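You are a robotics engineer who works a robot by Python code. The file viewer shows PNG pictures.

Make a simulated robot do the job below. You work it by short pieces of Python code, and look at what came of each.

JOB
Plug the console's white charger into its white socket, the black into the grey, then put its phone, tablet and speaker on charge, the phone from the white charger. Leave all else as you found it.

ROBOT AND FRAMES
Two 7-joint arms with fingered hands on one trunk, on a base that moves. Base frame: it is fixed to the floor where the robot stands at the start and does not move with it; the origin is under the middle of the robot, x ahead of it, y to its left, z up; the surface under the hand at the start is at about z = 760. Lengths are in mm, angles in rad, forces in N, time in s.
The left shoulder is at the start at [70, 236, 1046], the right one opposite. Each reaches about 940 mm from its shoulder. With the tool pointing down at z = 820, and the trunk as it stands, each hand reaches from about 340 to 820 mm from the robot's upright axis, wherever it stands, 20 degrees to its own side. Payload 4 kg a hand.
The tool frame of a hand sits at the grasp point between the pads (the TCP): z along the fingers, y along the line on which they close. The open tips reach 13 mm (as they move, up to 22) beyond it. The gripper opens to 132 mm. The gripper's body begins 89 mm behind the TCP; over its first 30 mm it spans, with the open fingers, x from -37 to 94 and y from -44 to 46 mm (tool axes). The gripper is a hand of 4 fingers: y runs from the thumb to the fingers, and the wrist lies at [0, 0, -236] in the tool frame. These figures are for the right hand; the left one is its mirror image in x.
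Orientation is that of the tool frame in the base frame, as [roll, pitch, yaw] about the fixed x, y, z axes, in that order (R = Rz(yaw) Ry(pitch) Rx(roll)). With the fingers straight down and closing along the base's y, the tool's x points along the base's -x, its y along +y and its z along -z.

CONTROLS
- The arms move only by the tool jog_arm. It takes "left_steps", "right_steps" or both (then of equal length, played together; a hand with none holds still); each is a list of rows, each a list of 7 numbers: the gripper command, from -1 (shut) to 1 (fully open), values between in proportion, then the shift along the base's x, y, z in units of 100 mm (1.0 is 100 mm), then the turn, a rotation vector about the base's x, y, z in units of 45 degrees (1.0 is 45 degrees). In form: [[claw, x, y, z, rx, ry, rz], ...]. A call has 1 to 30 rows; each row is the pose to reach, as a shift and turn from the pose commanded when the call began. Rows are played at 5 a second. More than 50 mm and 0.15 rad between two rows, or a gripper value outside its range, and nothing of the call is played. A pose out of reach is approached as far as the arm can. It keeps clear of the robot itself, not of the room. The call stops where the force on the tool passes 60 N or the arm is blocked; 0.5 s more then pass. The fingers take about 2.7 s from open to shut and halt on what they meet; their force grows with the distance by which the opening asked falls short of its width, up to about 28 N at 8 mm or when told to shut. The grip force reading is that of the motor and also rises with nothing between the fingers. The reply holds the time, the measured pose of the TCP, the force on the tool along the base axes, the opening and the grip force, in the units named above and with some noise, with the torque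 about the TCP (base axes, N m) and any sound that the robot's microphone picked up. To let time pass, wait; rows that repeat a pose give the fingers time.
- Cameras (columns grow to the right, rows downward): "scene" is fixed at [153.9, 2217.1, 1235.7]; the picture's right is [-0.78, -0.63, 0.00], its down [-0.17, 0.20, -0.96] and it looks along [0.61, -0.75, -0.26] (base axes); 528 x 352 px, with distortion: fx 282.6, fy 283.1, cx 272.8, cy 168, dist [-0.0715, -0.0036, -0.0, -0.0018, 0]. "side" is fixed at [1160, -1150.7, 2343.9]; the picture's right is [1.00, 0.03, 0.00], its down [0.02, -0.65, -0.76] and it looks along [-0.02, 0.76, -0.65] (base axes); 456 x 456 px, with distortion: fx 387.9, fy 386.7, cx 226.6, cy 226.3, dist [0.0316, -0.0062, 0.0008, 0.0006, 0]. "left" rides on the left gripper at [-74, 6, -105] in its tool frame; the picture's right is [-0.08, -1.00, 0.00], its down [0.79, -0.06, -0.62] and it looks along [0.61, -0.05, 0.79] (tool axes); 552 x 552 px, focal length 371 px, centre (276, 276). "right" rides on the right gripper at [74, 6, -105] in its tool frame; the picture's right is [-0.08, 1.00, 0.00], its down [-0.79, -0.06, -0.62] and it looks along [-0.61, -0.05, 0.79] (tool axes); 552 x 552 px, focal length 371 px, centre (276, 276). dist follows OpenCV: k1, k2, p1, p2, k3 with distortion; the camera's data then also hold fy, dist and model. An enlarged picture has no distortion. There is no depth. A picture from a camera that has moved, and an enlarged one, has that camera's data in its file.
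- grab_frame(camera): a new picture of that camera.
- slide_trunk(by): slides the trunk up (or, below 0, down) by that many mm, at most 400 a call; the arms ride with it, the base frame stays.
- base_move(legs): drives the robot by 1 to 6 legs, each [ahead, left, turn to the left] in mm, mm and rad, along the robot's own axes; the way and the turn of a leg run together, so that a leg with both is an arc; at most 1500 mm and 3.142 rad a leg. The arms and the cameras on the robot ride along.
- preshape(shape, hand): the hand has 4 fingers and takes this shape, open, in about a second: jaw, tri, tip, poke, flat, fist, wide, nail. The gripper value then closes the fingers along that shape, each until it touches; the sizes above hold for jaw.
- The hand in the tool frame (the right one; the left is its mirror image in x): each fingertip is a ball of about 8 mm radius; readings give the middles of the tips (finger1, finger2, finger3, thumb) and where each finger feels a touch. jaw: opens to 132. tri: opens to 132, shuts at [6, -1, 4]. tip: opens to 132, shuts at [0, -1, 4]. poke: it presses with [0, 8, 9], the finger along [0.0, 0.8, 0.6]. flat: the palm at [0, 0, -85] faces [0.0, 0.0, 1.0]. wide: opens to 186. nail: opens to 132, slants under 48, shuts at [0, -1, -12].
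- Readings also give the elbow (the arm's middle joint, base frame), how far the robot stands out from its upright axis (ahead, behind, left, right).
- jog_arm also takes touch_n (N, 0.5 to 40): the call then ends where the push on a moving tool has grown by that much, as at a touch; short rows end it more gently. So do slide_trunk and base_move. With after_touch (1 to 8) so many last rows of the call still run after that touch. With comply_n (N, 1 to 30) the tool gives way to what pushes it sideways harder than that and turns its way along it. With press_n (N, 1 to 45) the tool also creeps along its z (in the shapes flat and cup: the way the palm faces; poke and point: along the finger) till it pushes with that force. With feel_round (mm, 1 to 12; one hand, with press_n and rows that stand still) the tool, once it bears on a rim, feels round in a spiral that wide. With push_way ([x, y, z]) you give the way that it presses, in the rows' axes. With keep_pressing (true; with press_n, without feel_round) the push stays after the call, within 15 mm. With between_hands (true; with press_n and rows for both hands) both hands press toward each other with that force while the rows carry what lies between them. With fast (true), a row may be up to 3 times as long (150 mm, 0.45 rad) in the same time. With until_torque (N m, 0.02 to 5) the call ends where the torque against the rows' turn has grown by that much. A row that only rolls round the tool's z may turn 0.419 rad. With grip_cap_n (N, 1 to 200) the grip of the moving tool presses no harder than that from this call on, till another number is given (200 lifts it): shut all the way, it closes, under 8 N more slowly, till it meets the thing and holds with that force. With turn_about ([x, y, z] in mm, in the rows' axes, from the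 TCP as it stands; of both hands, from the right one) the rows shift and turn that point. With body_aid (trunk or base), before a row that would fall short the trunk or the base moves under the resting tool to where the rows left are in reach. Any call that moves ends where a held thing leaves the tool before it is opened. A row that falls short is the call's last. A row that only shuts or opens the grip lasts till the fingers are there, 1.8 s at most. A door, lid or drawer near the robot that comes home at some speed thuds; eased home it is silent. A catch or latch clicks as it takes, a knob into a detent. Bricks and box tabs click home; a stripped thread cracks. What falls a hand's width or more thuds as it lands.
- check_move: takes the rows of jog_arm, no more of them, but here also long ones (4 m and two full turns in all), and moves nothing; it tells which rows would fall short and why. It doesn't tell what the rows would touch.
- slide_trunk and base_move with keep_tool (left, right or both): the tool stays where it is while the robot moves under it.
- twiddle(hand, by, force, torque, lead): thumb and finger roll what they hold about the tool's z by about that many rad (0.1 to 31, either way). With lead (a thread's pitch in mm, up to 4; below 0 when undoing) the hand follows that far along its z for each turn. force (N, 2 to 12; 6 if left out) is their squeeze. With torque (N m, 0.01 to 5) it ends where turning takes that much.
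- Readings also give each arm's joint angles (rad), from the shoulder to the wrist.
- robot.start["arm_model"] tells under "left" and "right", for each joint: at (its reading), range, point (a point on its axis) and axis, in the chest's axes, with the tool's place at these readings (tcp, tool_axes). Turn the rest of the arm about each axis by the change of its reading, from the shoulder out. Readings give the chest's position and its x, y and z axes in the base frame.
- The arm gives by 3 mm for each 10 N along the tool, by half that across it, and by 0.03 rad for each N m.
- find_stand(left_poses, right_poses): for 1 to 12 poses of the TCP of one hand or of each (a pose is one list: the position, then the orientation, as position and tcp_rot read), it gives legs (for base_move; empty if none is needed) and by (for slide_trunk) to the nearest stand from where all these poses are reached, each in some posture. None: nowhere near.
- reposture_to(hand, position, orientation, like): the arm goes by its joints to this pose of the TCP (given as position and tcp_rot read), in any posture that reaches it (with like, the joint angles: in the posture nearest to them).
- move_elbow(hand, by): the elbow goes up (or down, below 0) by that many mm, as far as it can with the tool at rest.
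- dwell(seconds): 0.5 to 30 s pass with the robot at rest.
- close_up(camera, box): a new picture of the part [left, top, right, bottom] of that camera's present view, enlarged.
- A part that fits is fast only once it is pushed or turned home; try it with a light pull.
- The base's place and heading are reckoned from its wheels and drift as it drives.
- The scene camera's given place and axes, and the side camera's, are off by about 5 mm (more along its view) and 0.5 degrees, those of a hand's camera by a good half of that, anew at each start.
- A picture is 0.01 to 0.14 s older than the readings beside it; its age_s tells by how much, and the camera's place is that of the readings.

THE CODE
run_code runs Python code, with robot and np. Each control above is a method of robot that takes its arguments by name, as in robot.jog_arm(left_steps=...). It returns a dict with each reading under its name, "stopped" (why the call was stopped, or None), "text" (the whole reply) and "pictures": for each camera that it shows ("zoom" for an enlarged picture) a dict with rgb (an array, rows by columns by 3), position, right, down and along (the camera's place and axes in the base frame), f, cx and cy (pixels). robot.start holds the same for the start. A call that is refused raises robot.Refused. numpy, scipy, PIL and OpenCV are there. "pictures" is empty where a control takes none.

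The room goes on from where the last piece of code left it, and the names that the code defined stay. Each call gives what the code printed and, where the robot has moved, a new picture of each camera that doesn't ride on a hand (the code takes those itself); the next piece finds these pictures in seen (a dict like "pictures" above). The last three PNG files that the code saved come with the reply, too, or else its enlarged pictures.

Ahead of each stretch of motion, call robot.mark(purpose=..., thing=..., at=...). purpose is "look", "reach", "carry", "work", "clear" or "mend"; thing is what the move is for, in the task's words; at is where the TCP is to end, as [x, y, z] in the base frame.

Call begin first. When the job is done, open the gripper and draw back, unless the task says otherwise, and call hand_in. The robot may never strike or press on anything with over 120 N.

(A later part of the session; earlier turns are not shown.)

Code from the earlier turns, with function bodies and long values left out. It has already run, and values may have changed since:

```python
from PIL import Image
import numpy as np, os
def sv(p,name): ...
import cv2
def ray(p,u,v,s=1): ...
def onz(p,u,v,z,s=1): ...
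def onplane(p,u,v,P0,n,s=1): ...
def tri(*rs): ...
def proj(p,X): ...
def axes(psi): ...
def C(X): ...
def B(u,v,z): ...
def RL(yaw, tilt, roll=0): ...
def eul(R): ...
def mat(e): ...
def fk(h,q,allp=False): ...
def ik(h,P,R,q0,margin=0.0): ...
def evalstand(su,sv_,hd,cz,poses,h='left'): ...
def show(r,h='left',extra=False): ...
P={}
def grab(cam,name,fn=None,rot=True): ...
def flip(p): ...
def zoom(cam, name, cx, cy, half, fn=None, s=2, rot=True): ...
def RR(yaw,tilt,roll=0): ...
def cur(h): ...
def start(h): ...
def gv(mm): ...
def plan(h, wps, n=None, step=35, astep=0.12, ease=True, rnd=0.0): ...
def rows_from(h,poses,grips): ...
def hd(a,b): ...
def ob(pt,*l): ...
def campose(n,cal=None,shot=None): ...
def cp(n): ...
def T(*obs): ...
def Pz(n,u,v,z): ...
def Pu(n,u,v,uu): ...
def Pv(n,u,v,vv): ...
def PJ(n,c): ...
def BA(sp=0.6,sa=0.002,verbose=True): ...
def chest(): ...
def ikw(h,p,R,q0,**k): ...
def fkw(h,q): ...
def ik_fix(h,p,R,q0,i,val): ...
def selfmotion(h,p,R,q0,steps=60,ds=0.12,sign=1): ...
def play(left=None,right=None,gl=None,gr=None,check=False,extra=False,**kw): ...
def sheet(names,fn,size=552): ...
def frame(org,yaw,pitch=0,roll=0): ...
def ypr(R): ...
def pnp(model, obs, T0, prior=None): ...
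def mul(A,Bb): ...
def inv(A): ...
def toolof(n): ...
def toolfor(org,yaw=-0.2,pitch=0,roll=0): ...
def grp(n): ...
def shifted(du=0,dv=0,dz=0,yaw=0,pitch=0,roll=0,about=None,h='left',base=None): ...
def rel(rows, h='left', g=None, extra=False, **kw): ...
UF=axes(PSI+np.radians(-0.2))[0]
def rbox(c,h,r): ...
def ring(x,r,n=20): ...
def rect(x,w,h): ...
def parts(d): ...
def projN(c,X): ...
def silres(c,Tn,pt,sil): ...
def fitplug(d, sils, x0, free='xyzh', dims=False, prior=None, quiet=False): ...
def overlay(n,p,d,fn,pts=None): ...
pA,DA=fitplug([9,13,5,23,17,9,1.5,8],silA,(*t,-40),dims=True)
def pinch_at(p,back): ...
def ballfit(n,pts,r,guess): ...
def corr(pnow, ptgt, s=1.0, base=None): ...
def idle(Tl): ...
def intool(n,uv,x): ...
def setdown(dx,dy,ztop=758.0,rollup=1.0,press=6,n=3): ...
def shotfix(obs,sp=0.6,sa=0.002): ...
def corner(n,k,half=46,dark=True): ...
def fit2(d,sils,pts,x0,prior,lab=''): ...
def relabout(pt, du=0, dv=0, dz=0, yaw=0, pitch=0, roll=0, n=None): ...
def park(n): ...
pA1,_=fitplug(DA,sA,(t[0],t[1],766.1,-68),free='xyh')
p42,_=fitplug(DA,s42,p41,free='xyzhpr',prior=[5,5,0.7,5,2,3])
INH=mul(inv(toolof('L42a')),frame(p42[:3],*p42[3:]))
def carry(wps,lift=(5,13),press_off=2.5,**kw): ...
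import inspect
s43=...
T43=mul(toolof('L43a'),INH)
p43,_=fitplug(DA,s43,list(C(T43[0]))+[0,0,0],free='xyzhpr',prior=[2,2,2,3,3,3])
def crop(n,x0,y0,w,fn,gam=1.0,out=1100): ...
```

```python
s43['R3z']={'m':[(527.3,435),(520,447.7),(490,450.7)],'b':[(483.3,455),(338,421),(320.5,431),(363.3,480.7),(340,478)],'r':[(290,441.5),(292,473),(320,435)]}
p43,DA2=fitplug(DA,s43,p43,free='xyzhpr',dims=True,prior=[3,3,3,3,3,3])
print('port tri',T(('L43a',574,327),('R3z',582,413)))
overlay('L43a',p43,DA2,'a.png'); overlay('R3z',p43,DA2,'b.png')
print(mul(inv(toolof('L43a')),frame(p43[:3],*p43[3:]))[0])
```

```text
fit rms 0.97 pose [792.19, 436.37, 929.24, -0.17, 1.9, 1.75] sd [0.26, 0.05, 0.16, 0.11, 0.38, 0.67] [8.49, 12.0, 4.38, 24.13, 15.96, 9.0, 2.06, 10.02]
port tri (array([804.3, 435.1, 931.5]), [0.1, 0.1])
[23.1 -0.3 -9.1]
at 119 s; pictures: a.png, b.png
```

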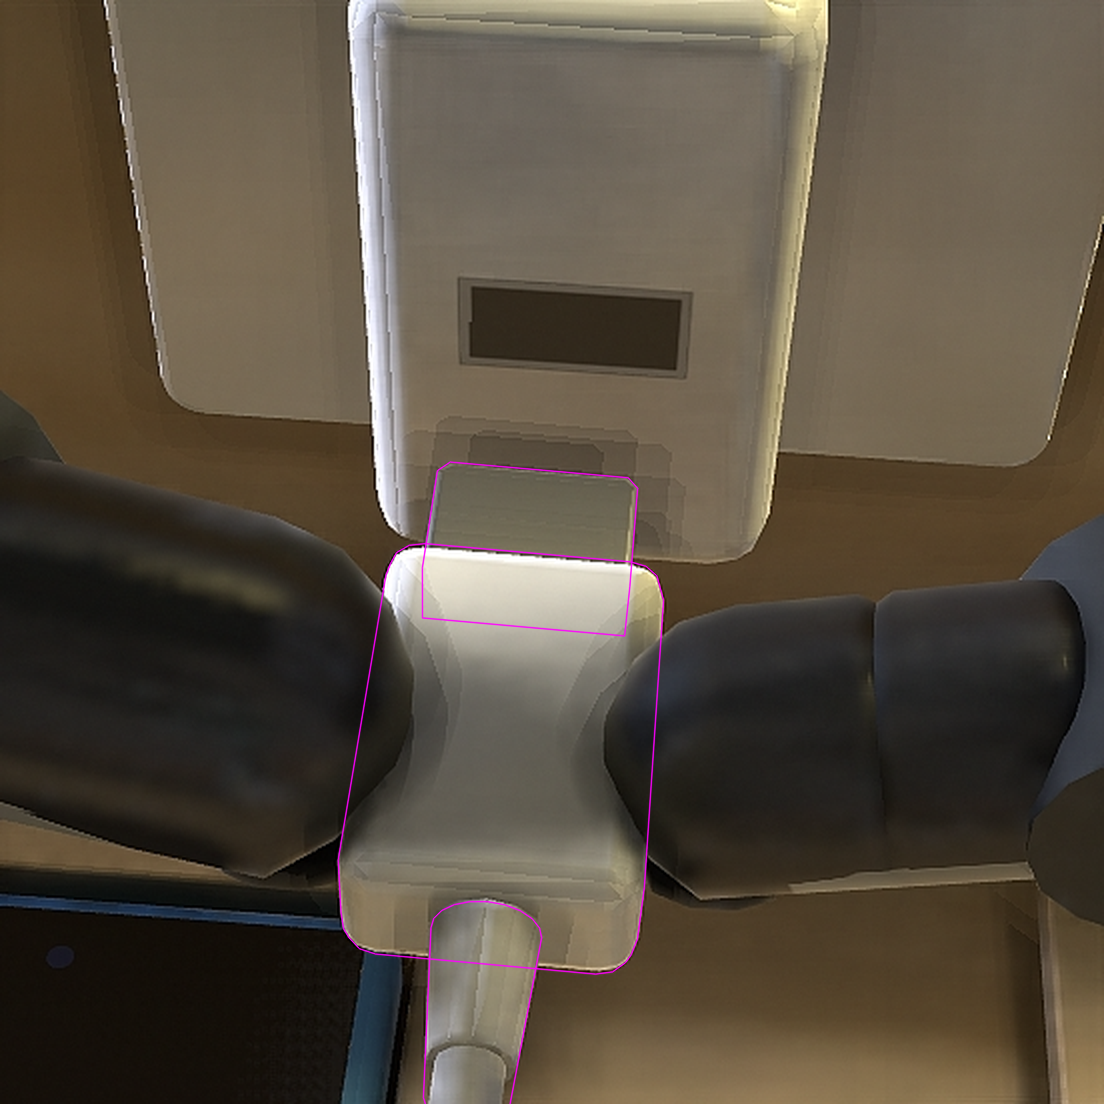

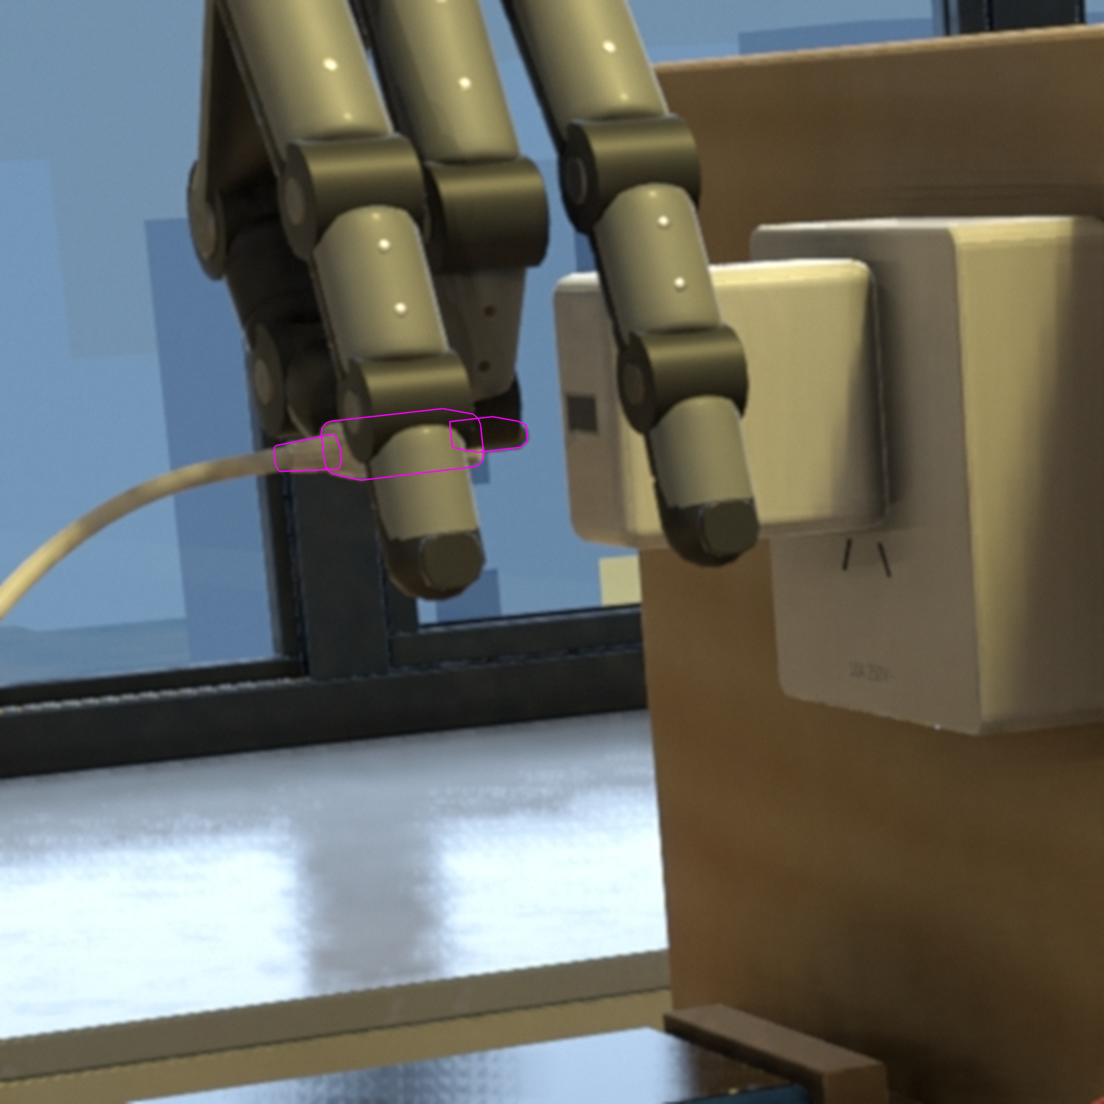

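```python
DA=np.array([8.5,12,4.4,24.1,16,9,2,8.2])
tg=corr(p43,[801.6,435.1,931.5,-0.2,0.3,0.4])
print(C(tg[0]),C(start('left')[0]))
robot.mark(purpose='carry',thing="white cable's USB-A plug to the white charger",at=tg[0].tolist())
r=play(plan('left',[tg],n=3))
grab('left','L44'); zoom('left','L44a',270,250,69,'a.png'); zoom('right','R3aa',235,190,46,'b.png'); park('R3aa')
crop('R3aa',360,260,366,'b.png',0.6,1098)
```

```text
[779.6 434.  925.6] [770.4 435.5 922.7]
t 120.9 stop: None | pos(c) [779.1 436.4 922.2] F(c) [ 1.  -0.2 -0.3] T(c) [0.0, 0.0, -0.03] open 8.8 grip 27.5
   left_touch: [-, [-0.2, 7.2, -6.9], -, [-0.1, -8.7, -9.6]]
   left joints allow a turn about the tool's z of: [3.665, -2.618]
   off aim [-0.5  2.4 -3.4] [-0.21, -0.01, -0.01]
at 121 s; pictures: scene, side, a.png, b.png
```

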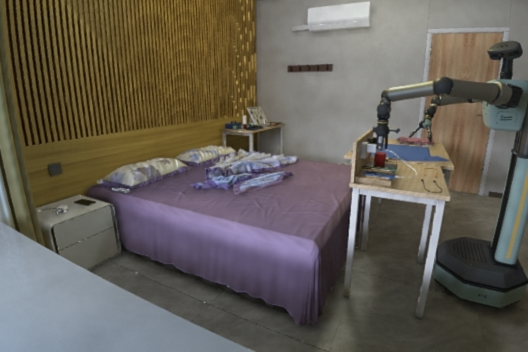

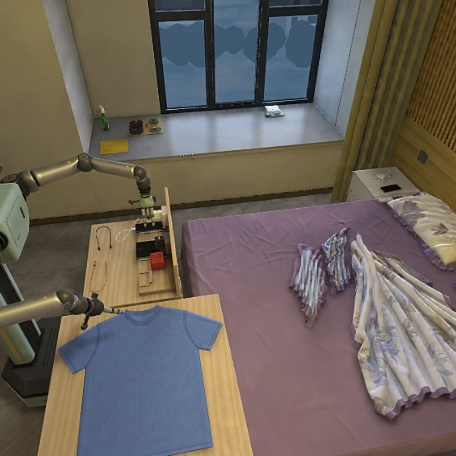

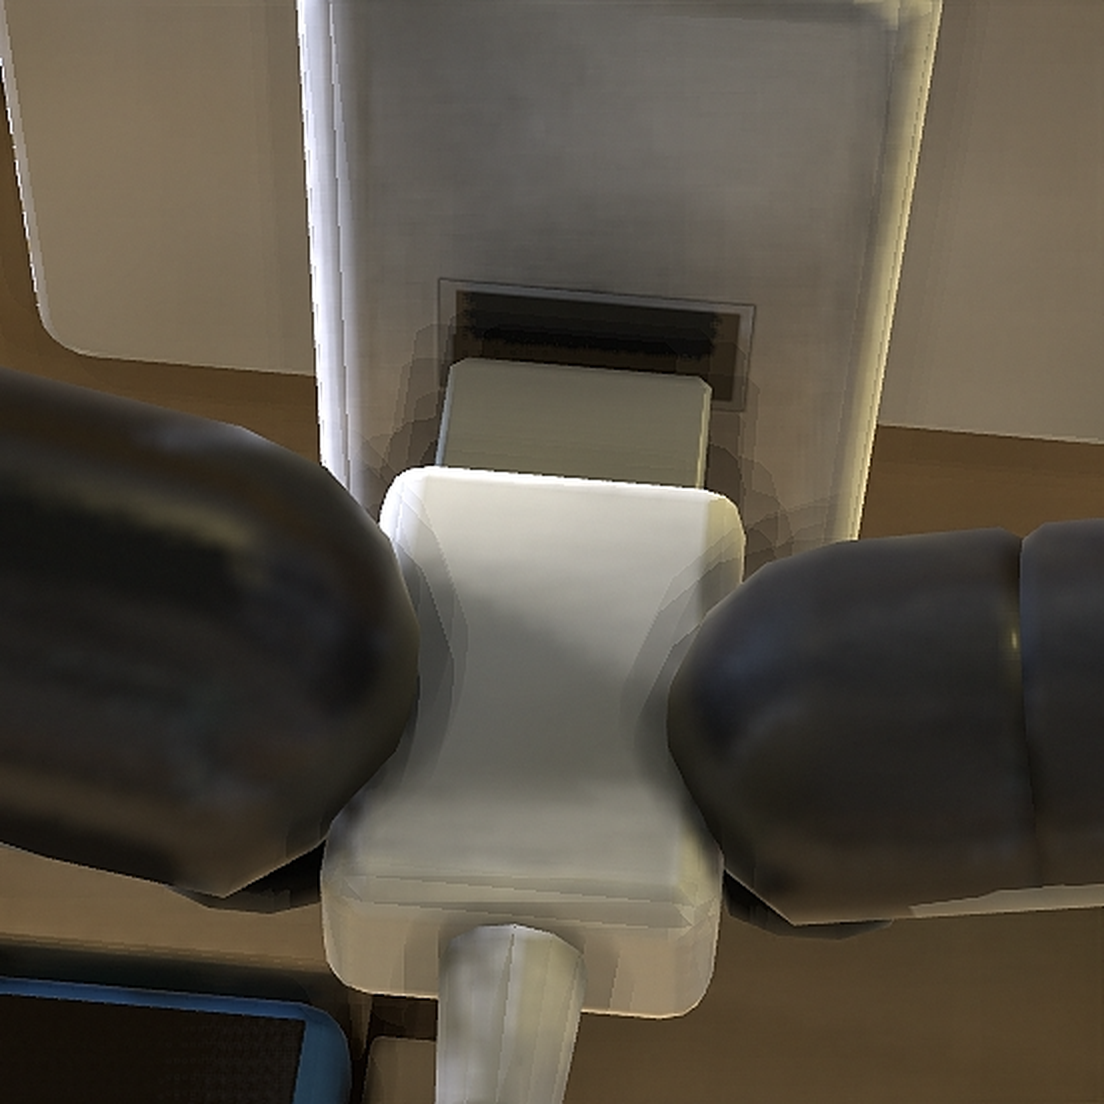

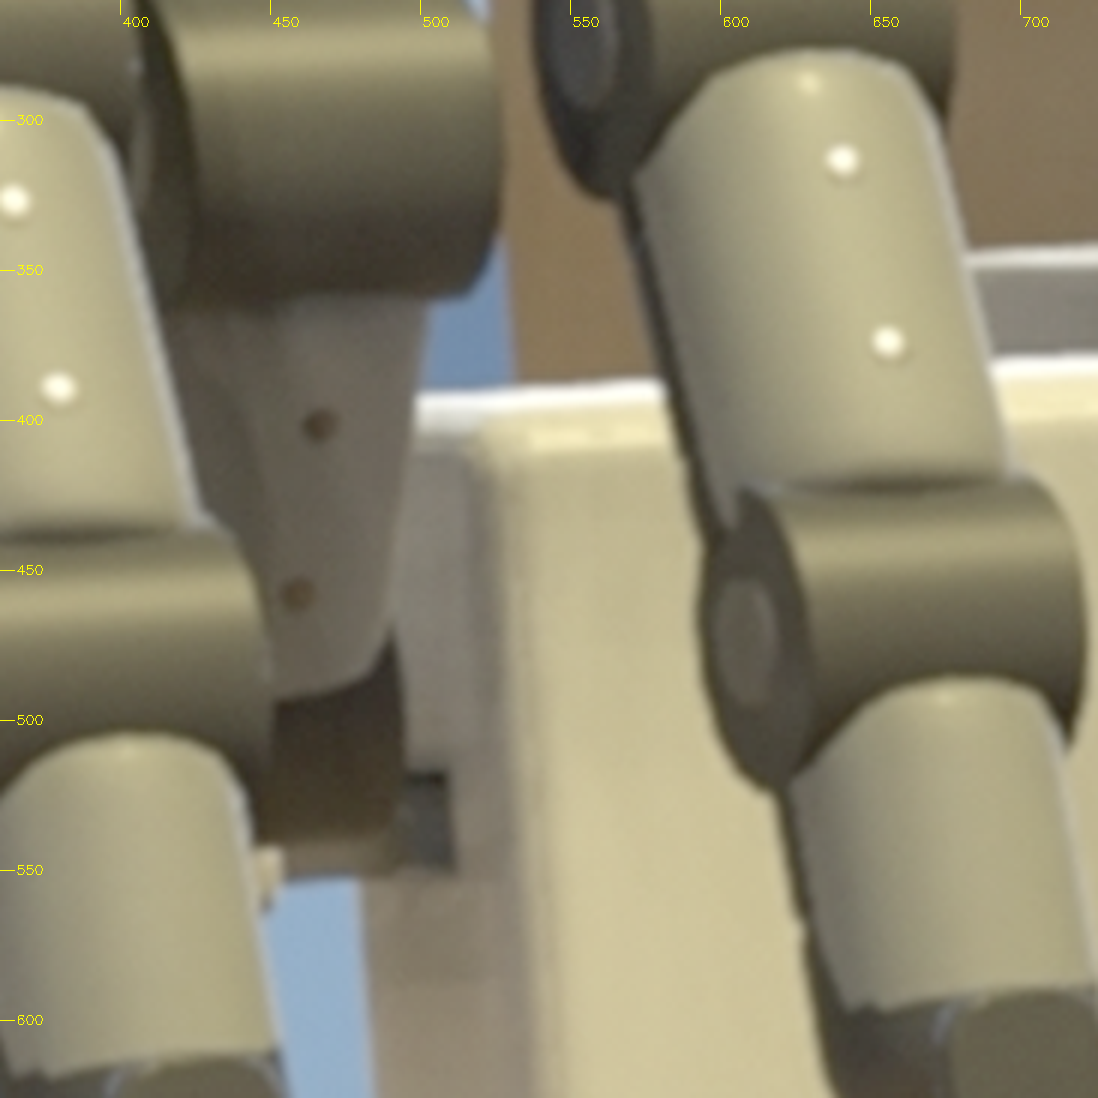

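```python
s44={'L44a':{'m':[(462,358),(580,367),(703,377),(449,369),(437,460),(712,390),(705,485)],'b':[(410,466),(381,515),(321,880),(326,955),(360,992),(670,1018),(706,995),(722,880),(745,540),(722,492)],'r':[(440,955),(437,1095),(584,980),(568,1095)]},
 'R3aa':{'m':[(460,553.3),(488,552)],'b':[(454,546)]}}
p44,_=fitplug(DA,s44,[801.6,435.1,931.5,-0.2,0.3,0.4],free='xyzhpr',prior=[3,3,3,2,2,2])
print('port TR',T(('L44a',757,304),('R3aa',509,517.3)),'BR',T(('L44a',745,411),('R3aa',511.7,550.7)))
for uu in (804,804.5,805):
    cs=[Pu('L44a',*x,uu) for x in [(439,278),(757,304),(745,411)]]
    print(uu,cs,((cs[0]+cs[2])/2).round(2))
print(C(toolof('L44a')[0]),C(toolof('L43a')[0]))
print(mul(inv(toolof('L44a')),frame(p44[:3],*p44[3:]))[0])
```

```text
fit rms 1.83 pose [802.37, 436.61, 930.99, -0.25, 0.06, 0.24] sd [0.13, 0.04, 0.12, 0.09, 0.36, 0.53] 
port TR (array([804.4, 429. , 934.6]), [0.5, 0.5]) BR (array([804. , 428.9, 928.7]), [0.0, 0.0])
804 [array([804. , 443.5, 935.7]), array([804. , 428.9, 935.6]), array([804. , 428.9, 928.7])] [804.  436.2 932.2]
804.5 [array([804.5, 443.6, 935.2]), array([804.5, 428.9, 935.2]), array([804.5, 428.9, 928.2])] [804.5 436.2 931.7]
805 [array([805. , 443.6, 934.7]), array([805. , 428.8, 934.7]), array([805. , 428.9, 927.7])] [805.  436.2 931.2]
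[779.  436.  922.3] [769.3 436.  919.6]
[23.3 -0.3 -8.9]
at 121 s; pictures: none, as the robot has not moved
```

```python
robot.mark(purpose='work',thing="white cable's USB-A plug into the white charger",at=B(789.5,436,923.3).tolist())
r=rel([(0.3,-0.45,1.15),(1.6,-0.45,1.15),(3.6,-0.45,1.15),(6,-0.45,1.15)],touch_n=5)
zoom('left','L45a',270,250,69,'a.png'); zoom('right','R3ab',235,190,46); park('R3ab')
crop('R3ab',360,360,366,'b.png',0.6,1098)
```

```text
t 122.1 stop: None | pos(c) [783.1 435.  922.2] F(c) [-4.  -0.5  0.2] T(c) [0.03, -0.06, 0.02] open 8.7 grip 28.4
   left_touch: [-, [0.3, 6.6, -6.9], -, [0.0, -8.8, -8.6]]
   left joints allow a turn about the tool's z of: [3.665, -2.618]
at 122 s; pictures: scene, side, a.png, b.png
```

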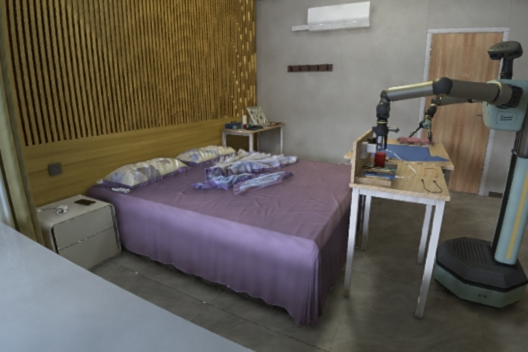

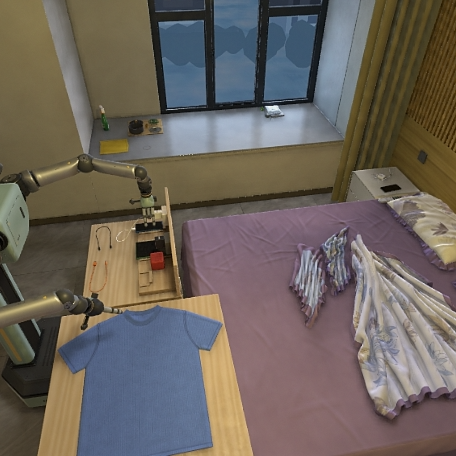

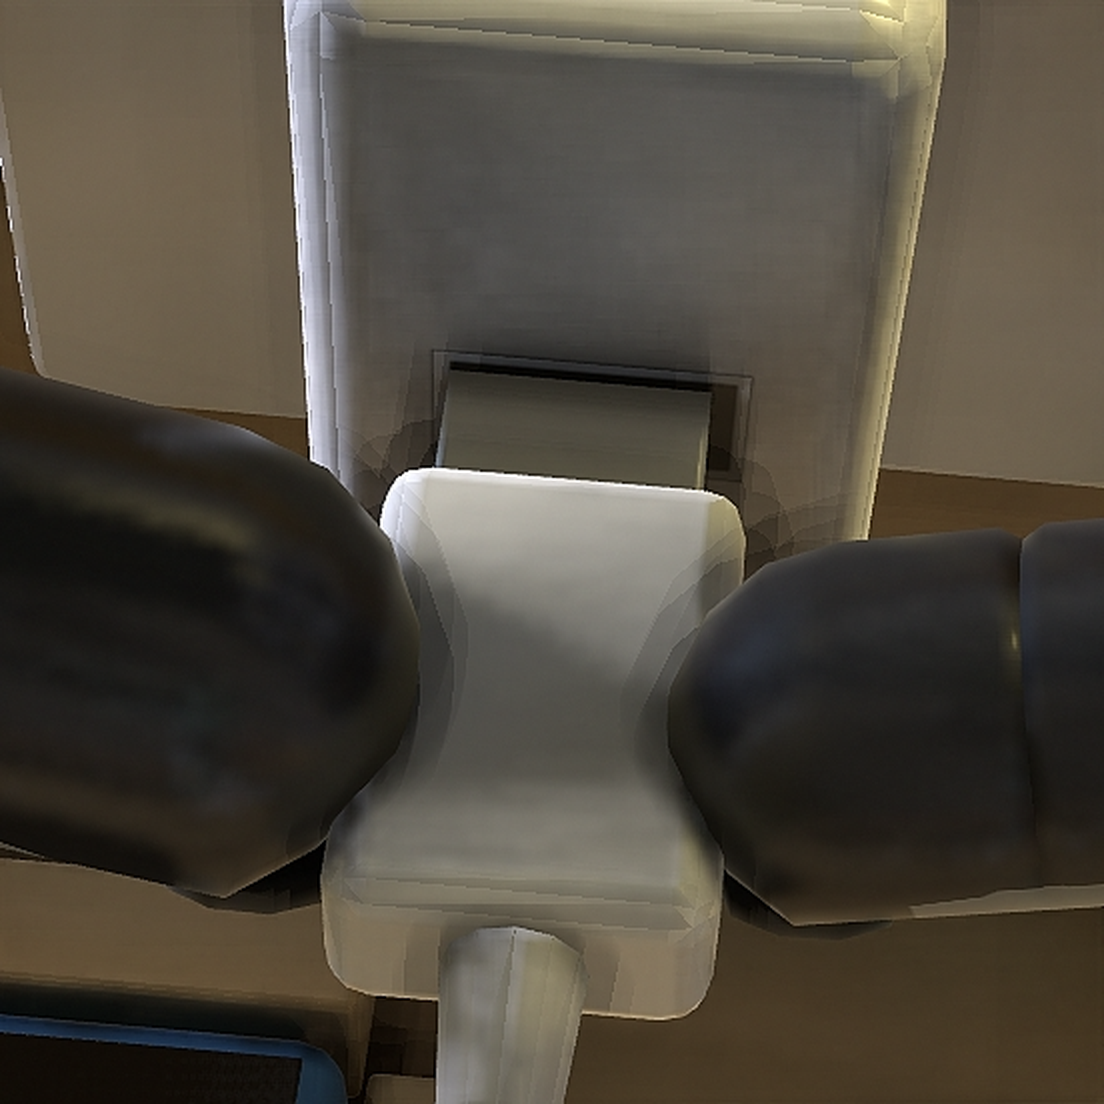

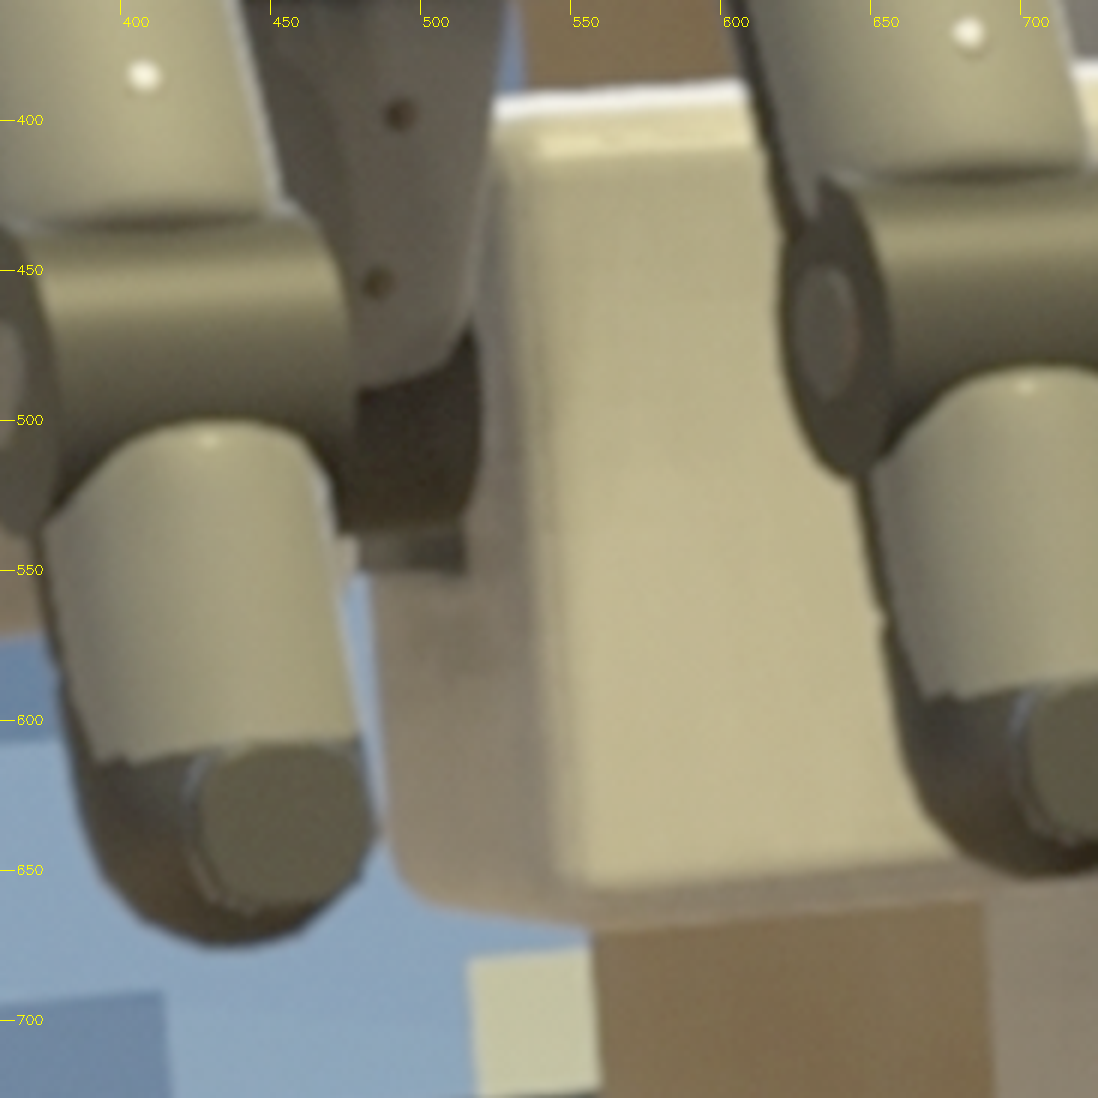

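```python
print(UF)
r=rel([(0,-0.4,0.3)]*5,press_n=18,push_way=UF,extra=True)
zoom('left','L46a',270,250,69,'a.png'); zoom('right','R3ac',235,190,46,'b.png'); park('R3ac')
```

```text
[1.  0.2 0. ]
t 123.4 stop: None | pos(c) [790.5 435.1 922.5] F(c) [-9.8  1.9 -0.1] T(c) [0.04, -0.11, 0.03] open 8.9 grip 27.5
   left_tcp_rot: [3.105, 0.011, 0.224]
   left_mean force: [-10.65, -2.51, -0.23]
   left_fingertips: [[-23.0, 78.4, 4.6], [0.0, 11.8, -10.6], [23.1, 77.7, 4.9], [-0.1, -15.9, -12.6]]
   left_touch: [-, [0.2, 7.1, -7.3], -, [-0.3, -8.4, -9.2]]
   left_joint angles: [1.707, 0.412, -2.084, 0.75, -1.332, 0.456, 0.405]
   left_elbow: [388.5, 570.1, 1278.9]
   right_mean force: [0.05, 0.01, 0.07]
   left joints allow a turn about the tool's z of: [3.665, -2.618]
   heard: snap
at 124 s; pictures: scene, side, a.png, b.png
```

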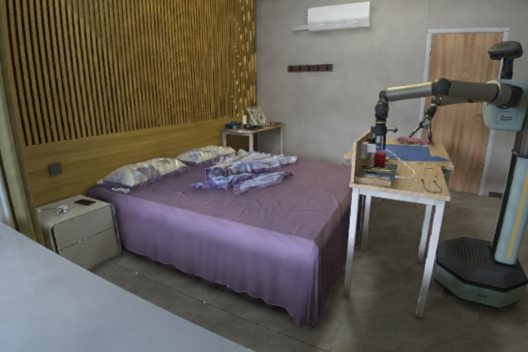

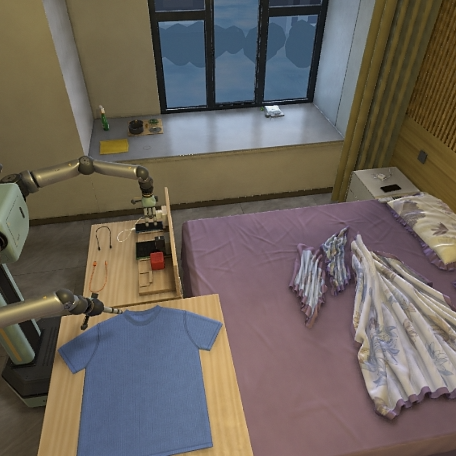

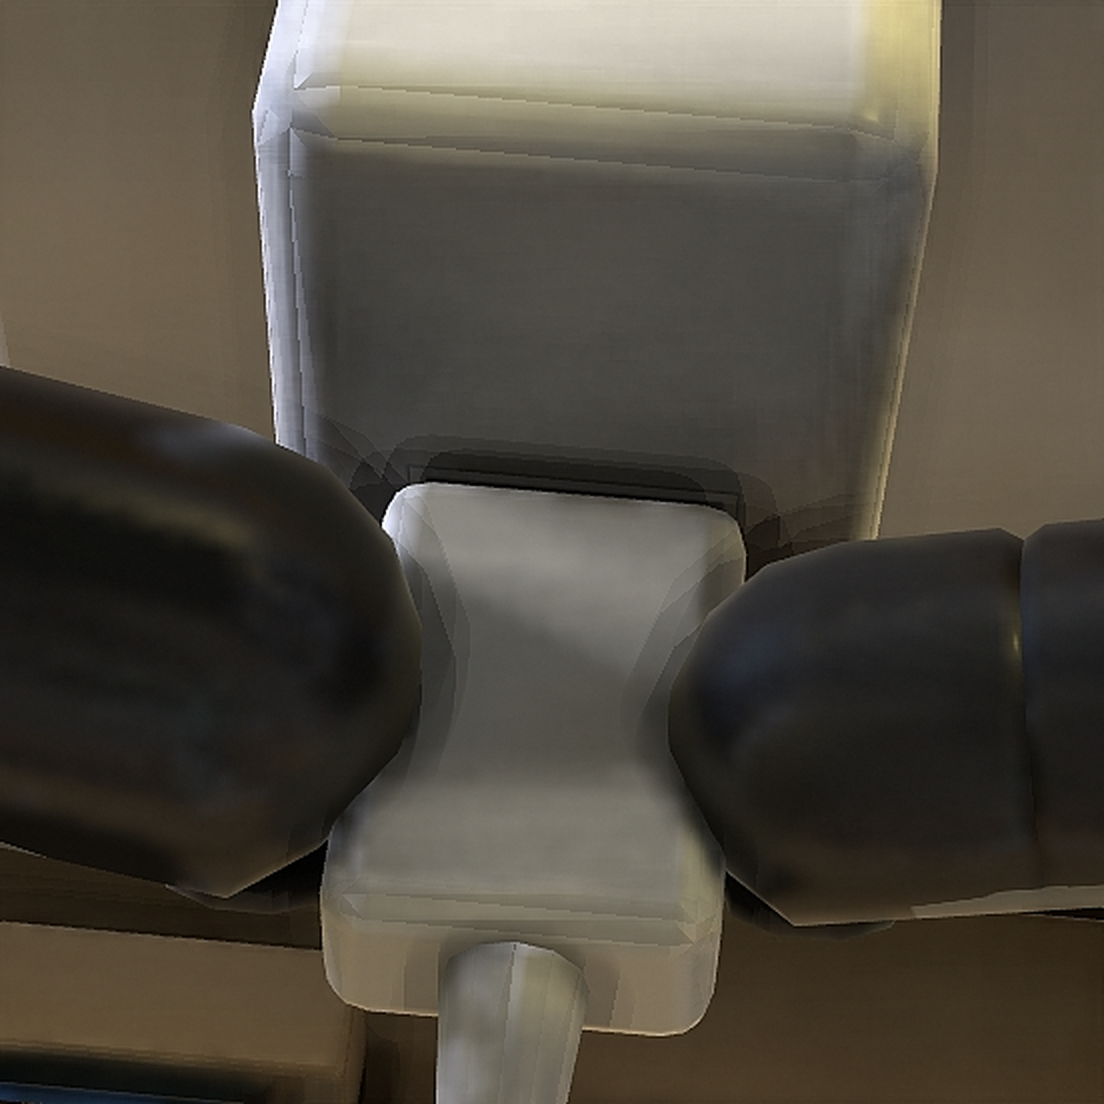

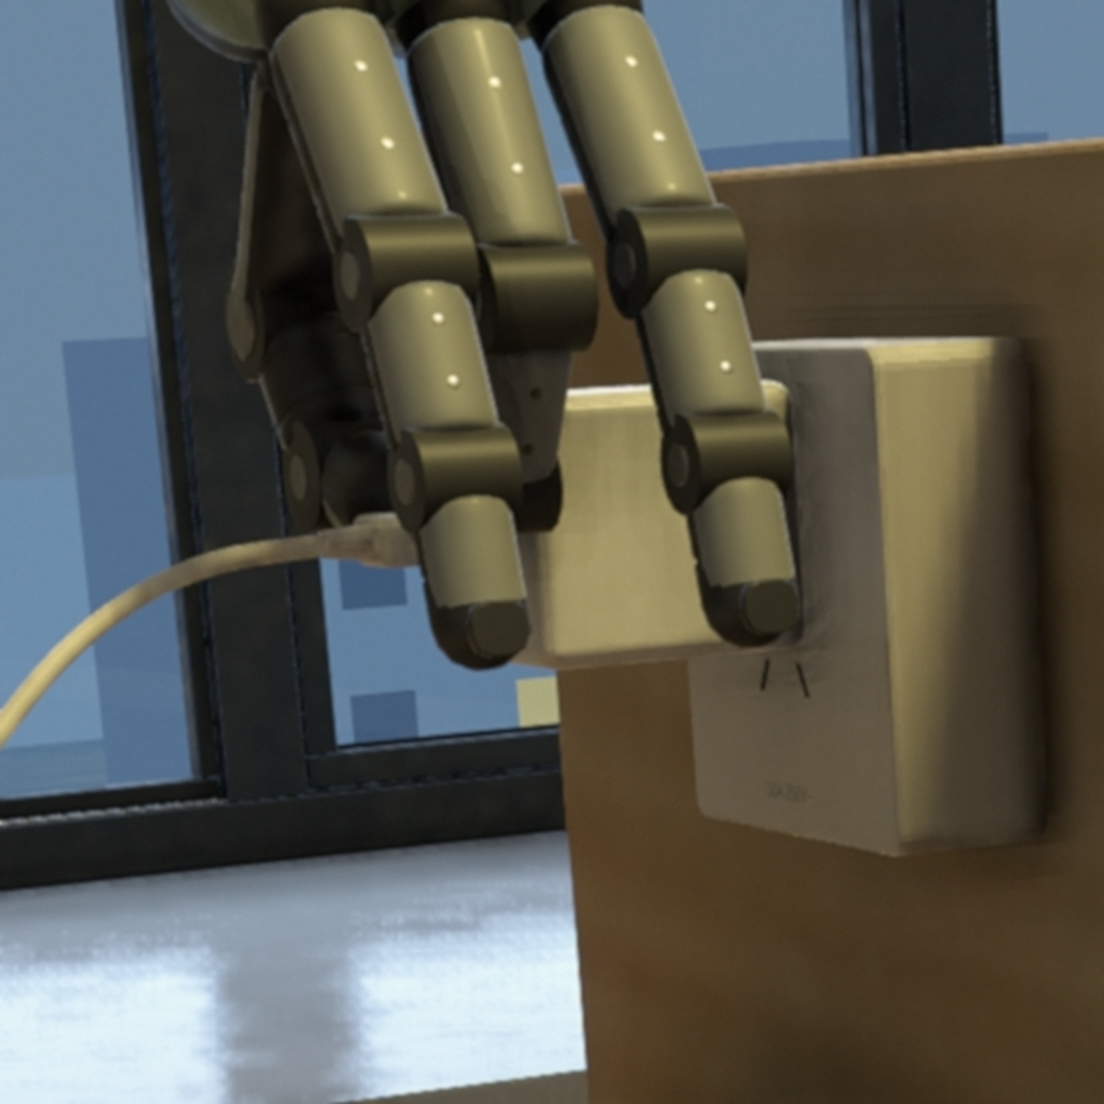

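```python
grab('left','L46','a.png'); 
p=zoom('side','SD46',118,262,45,'b.png')
grab('right','R3ad'); park('R3ad'); Image.fromarray(P['R3ad']['rgb']).resize((1104,1104),Image.LANCZOS).save('c.png')
```

```text
at 124 s; pictures: a.png, b.png, c.png
```

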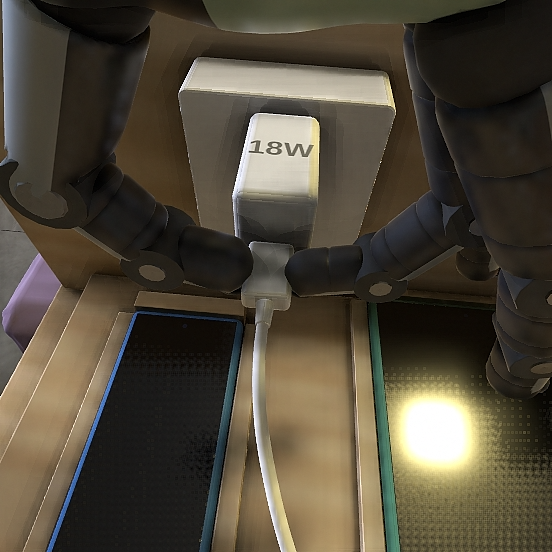

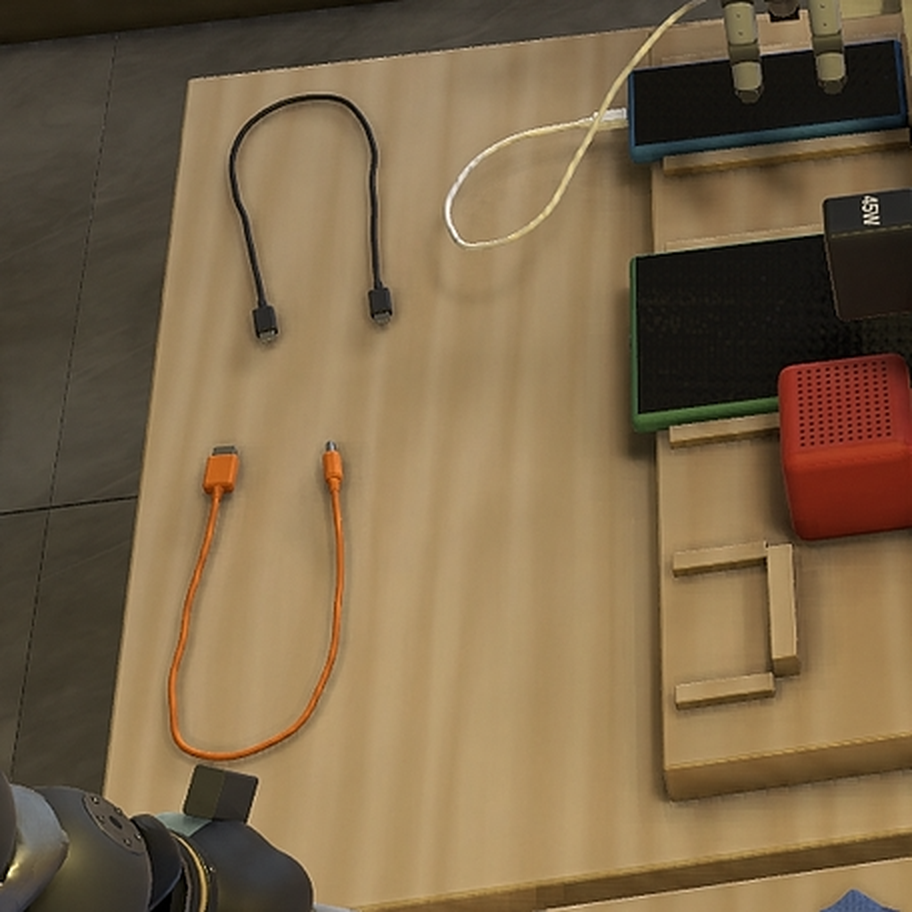

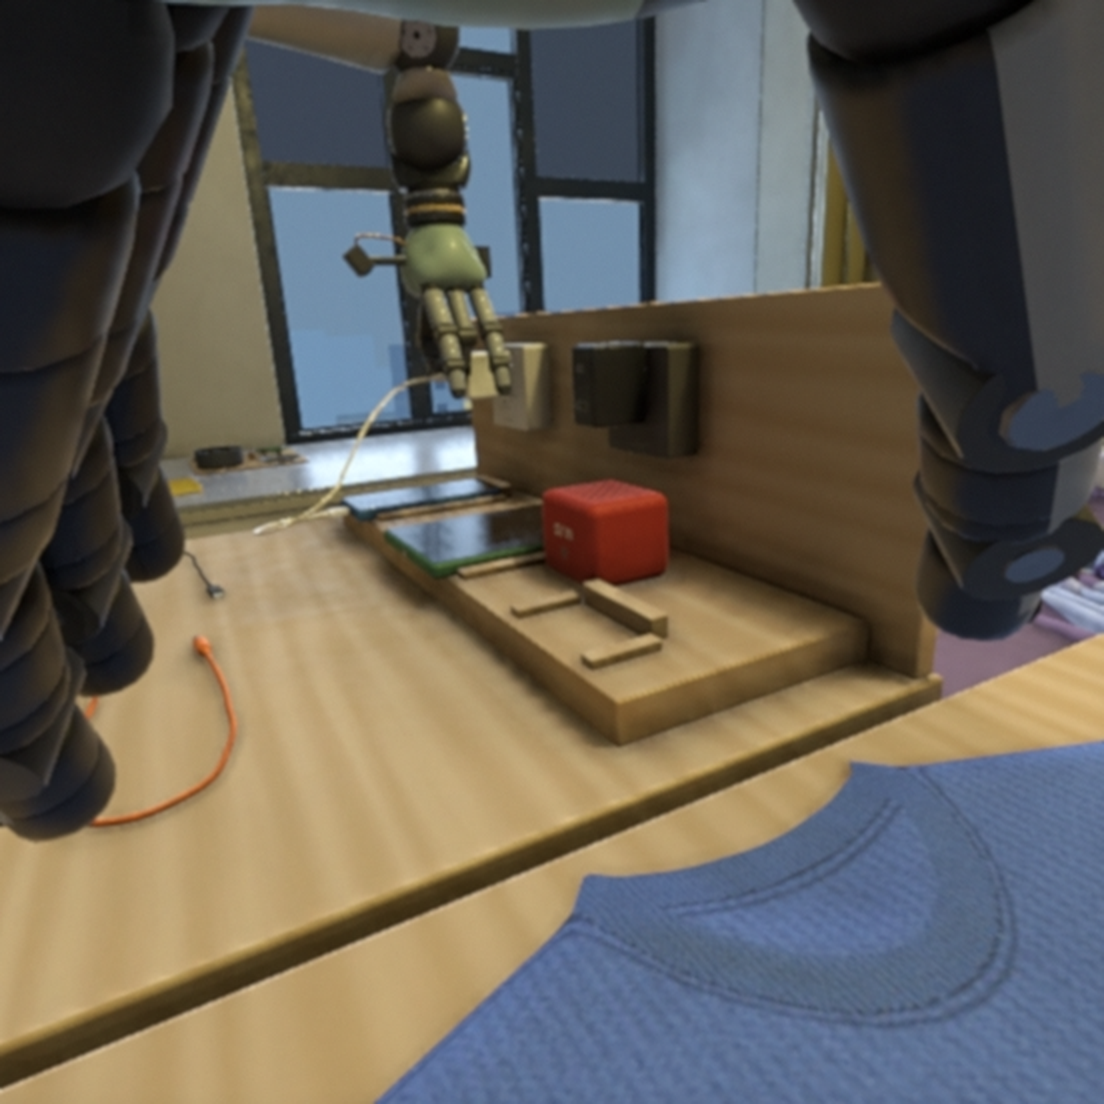

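```python
zoom('left','L46b',160,420,130,'a.png'); zoom('side','SD46b',148,228,20,'b.png'); zoom('right','R3ae',215,245,46,'c.png'); park('R3ae')
```

```text
at 124 s; pictures: a.png, b.png, c.png
```

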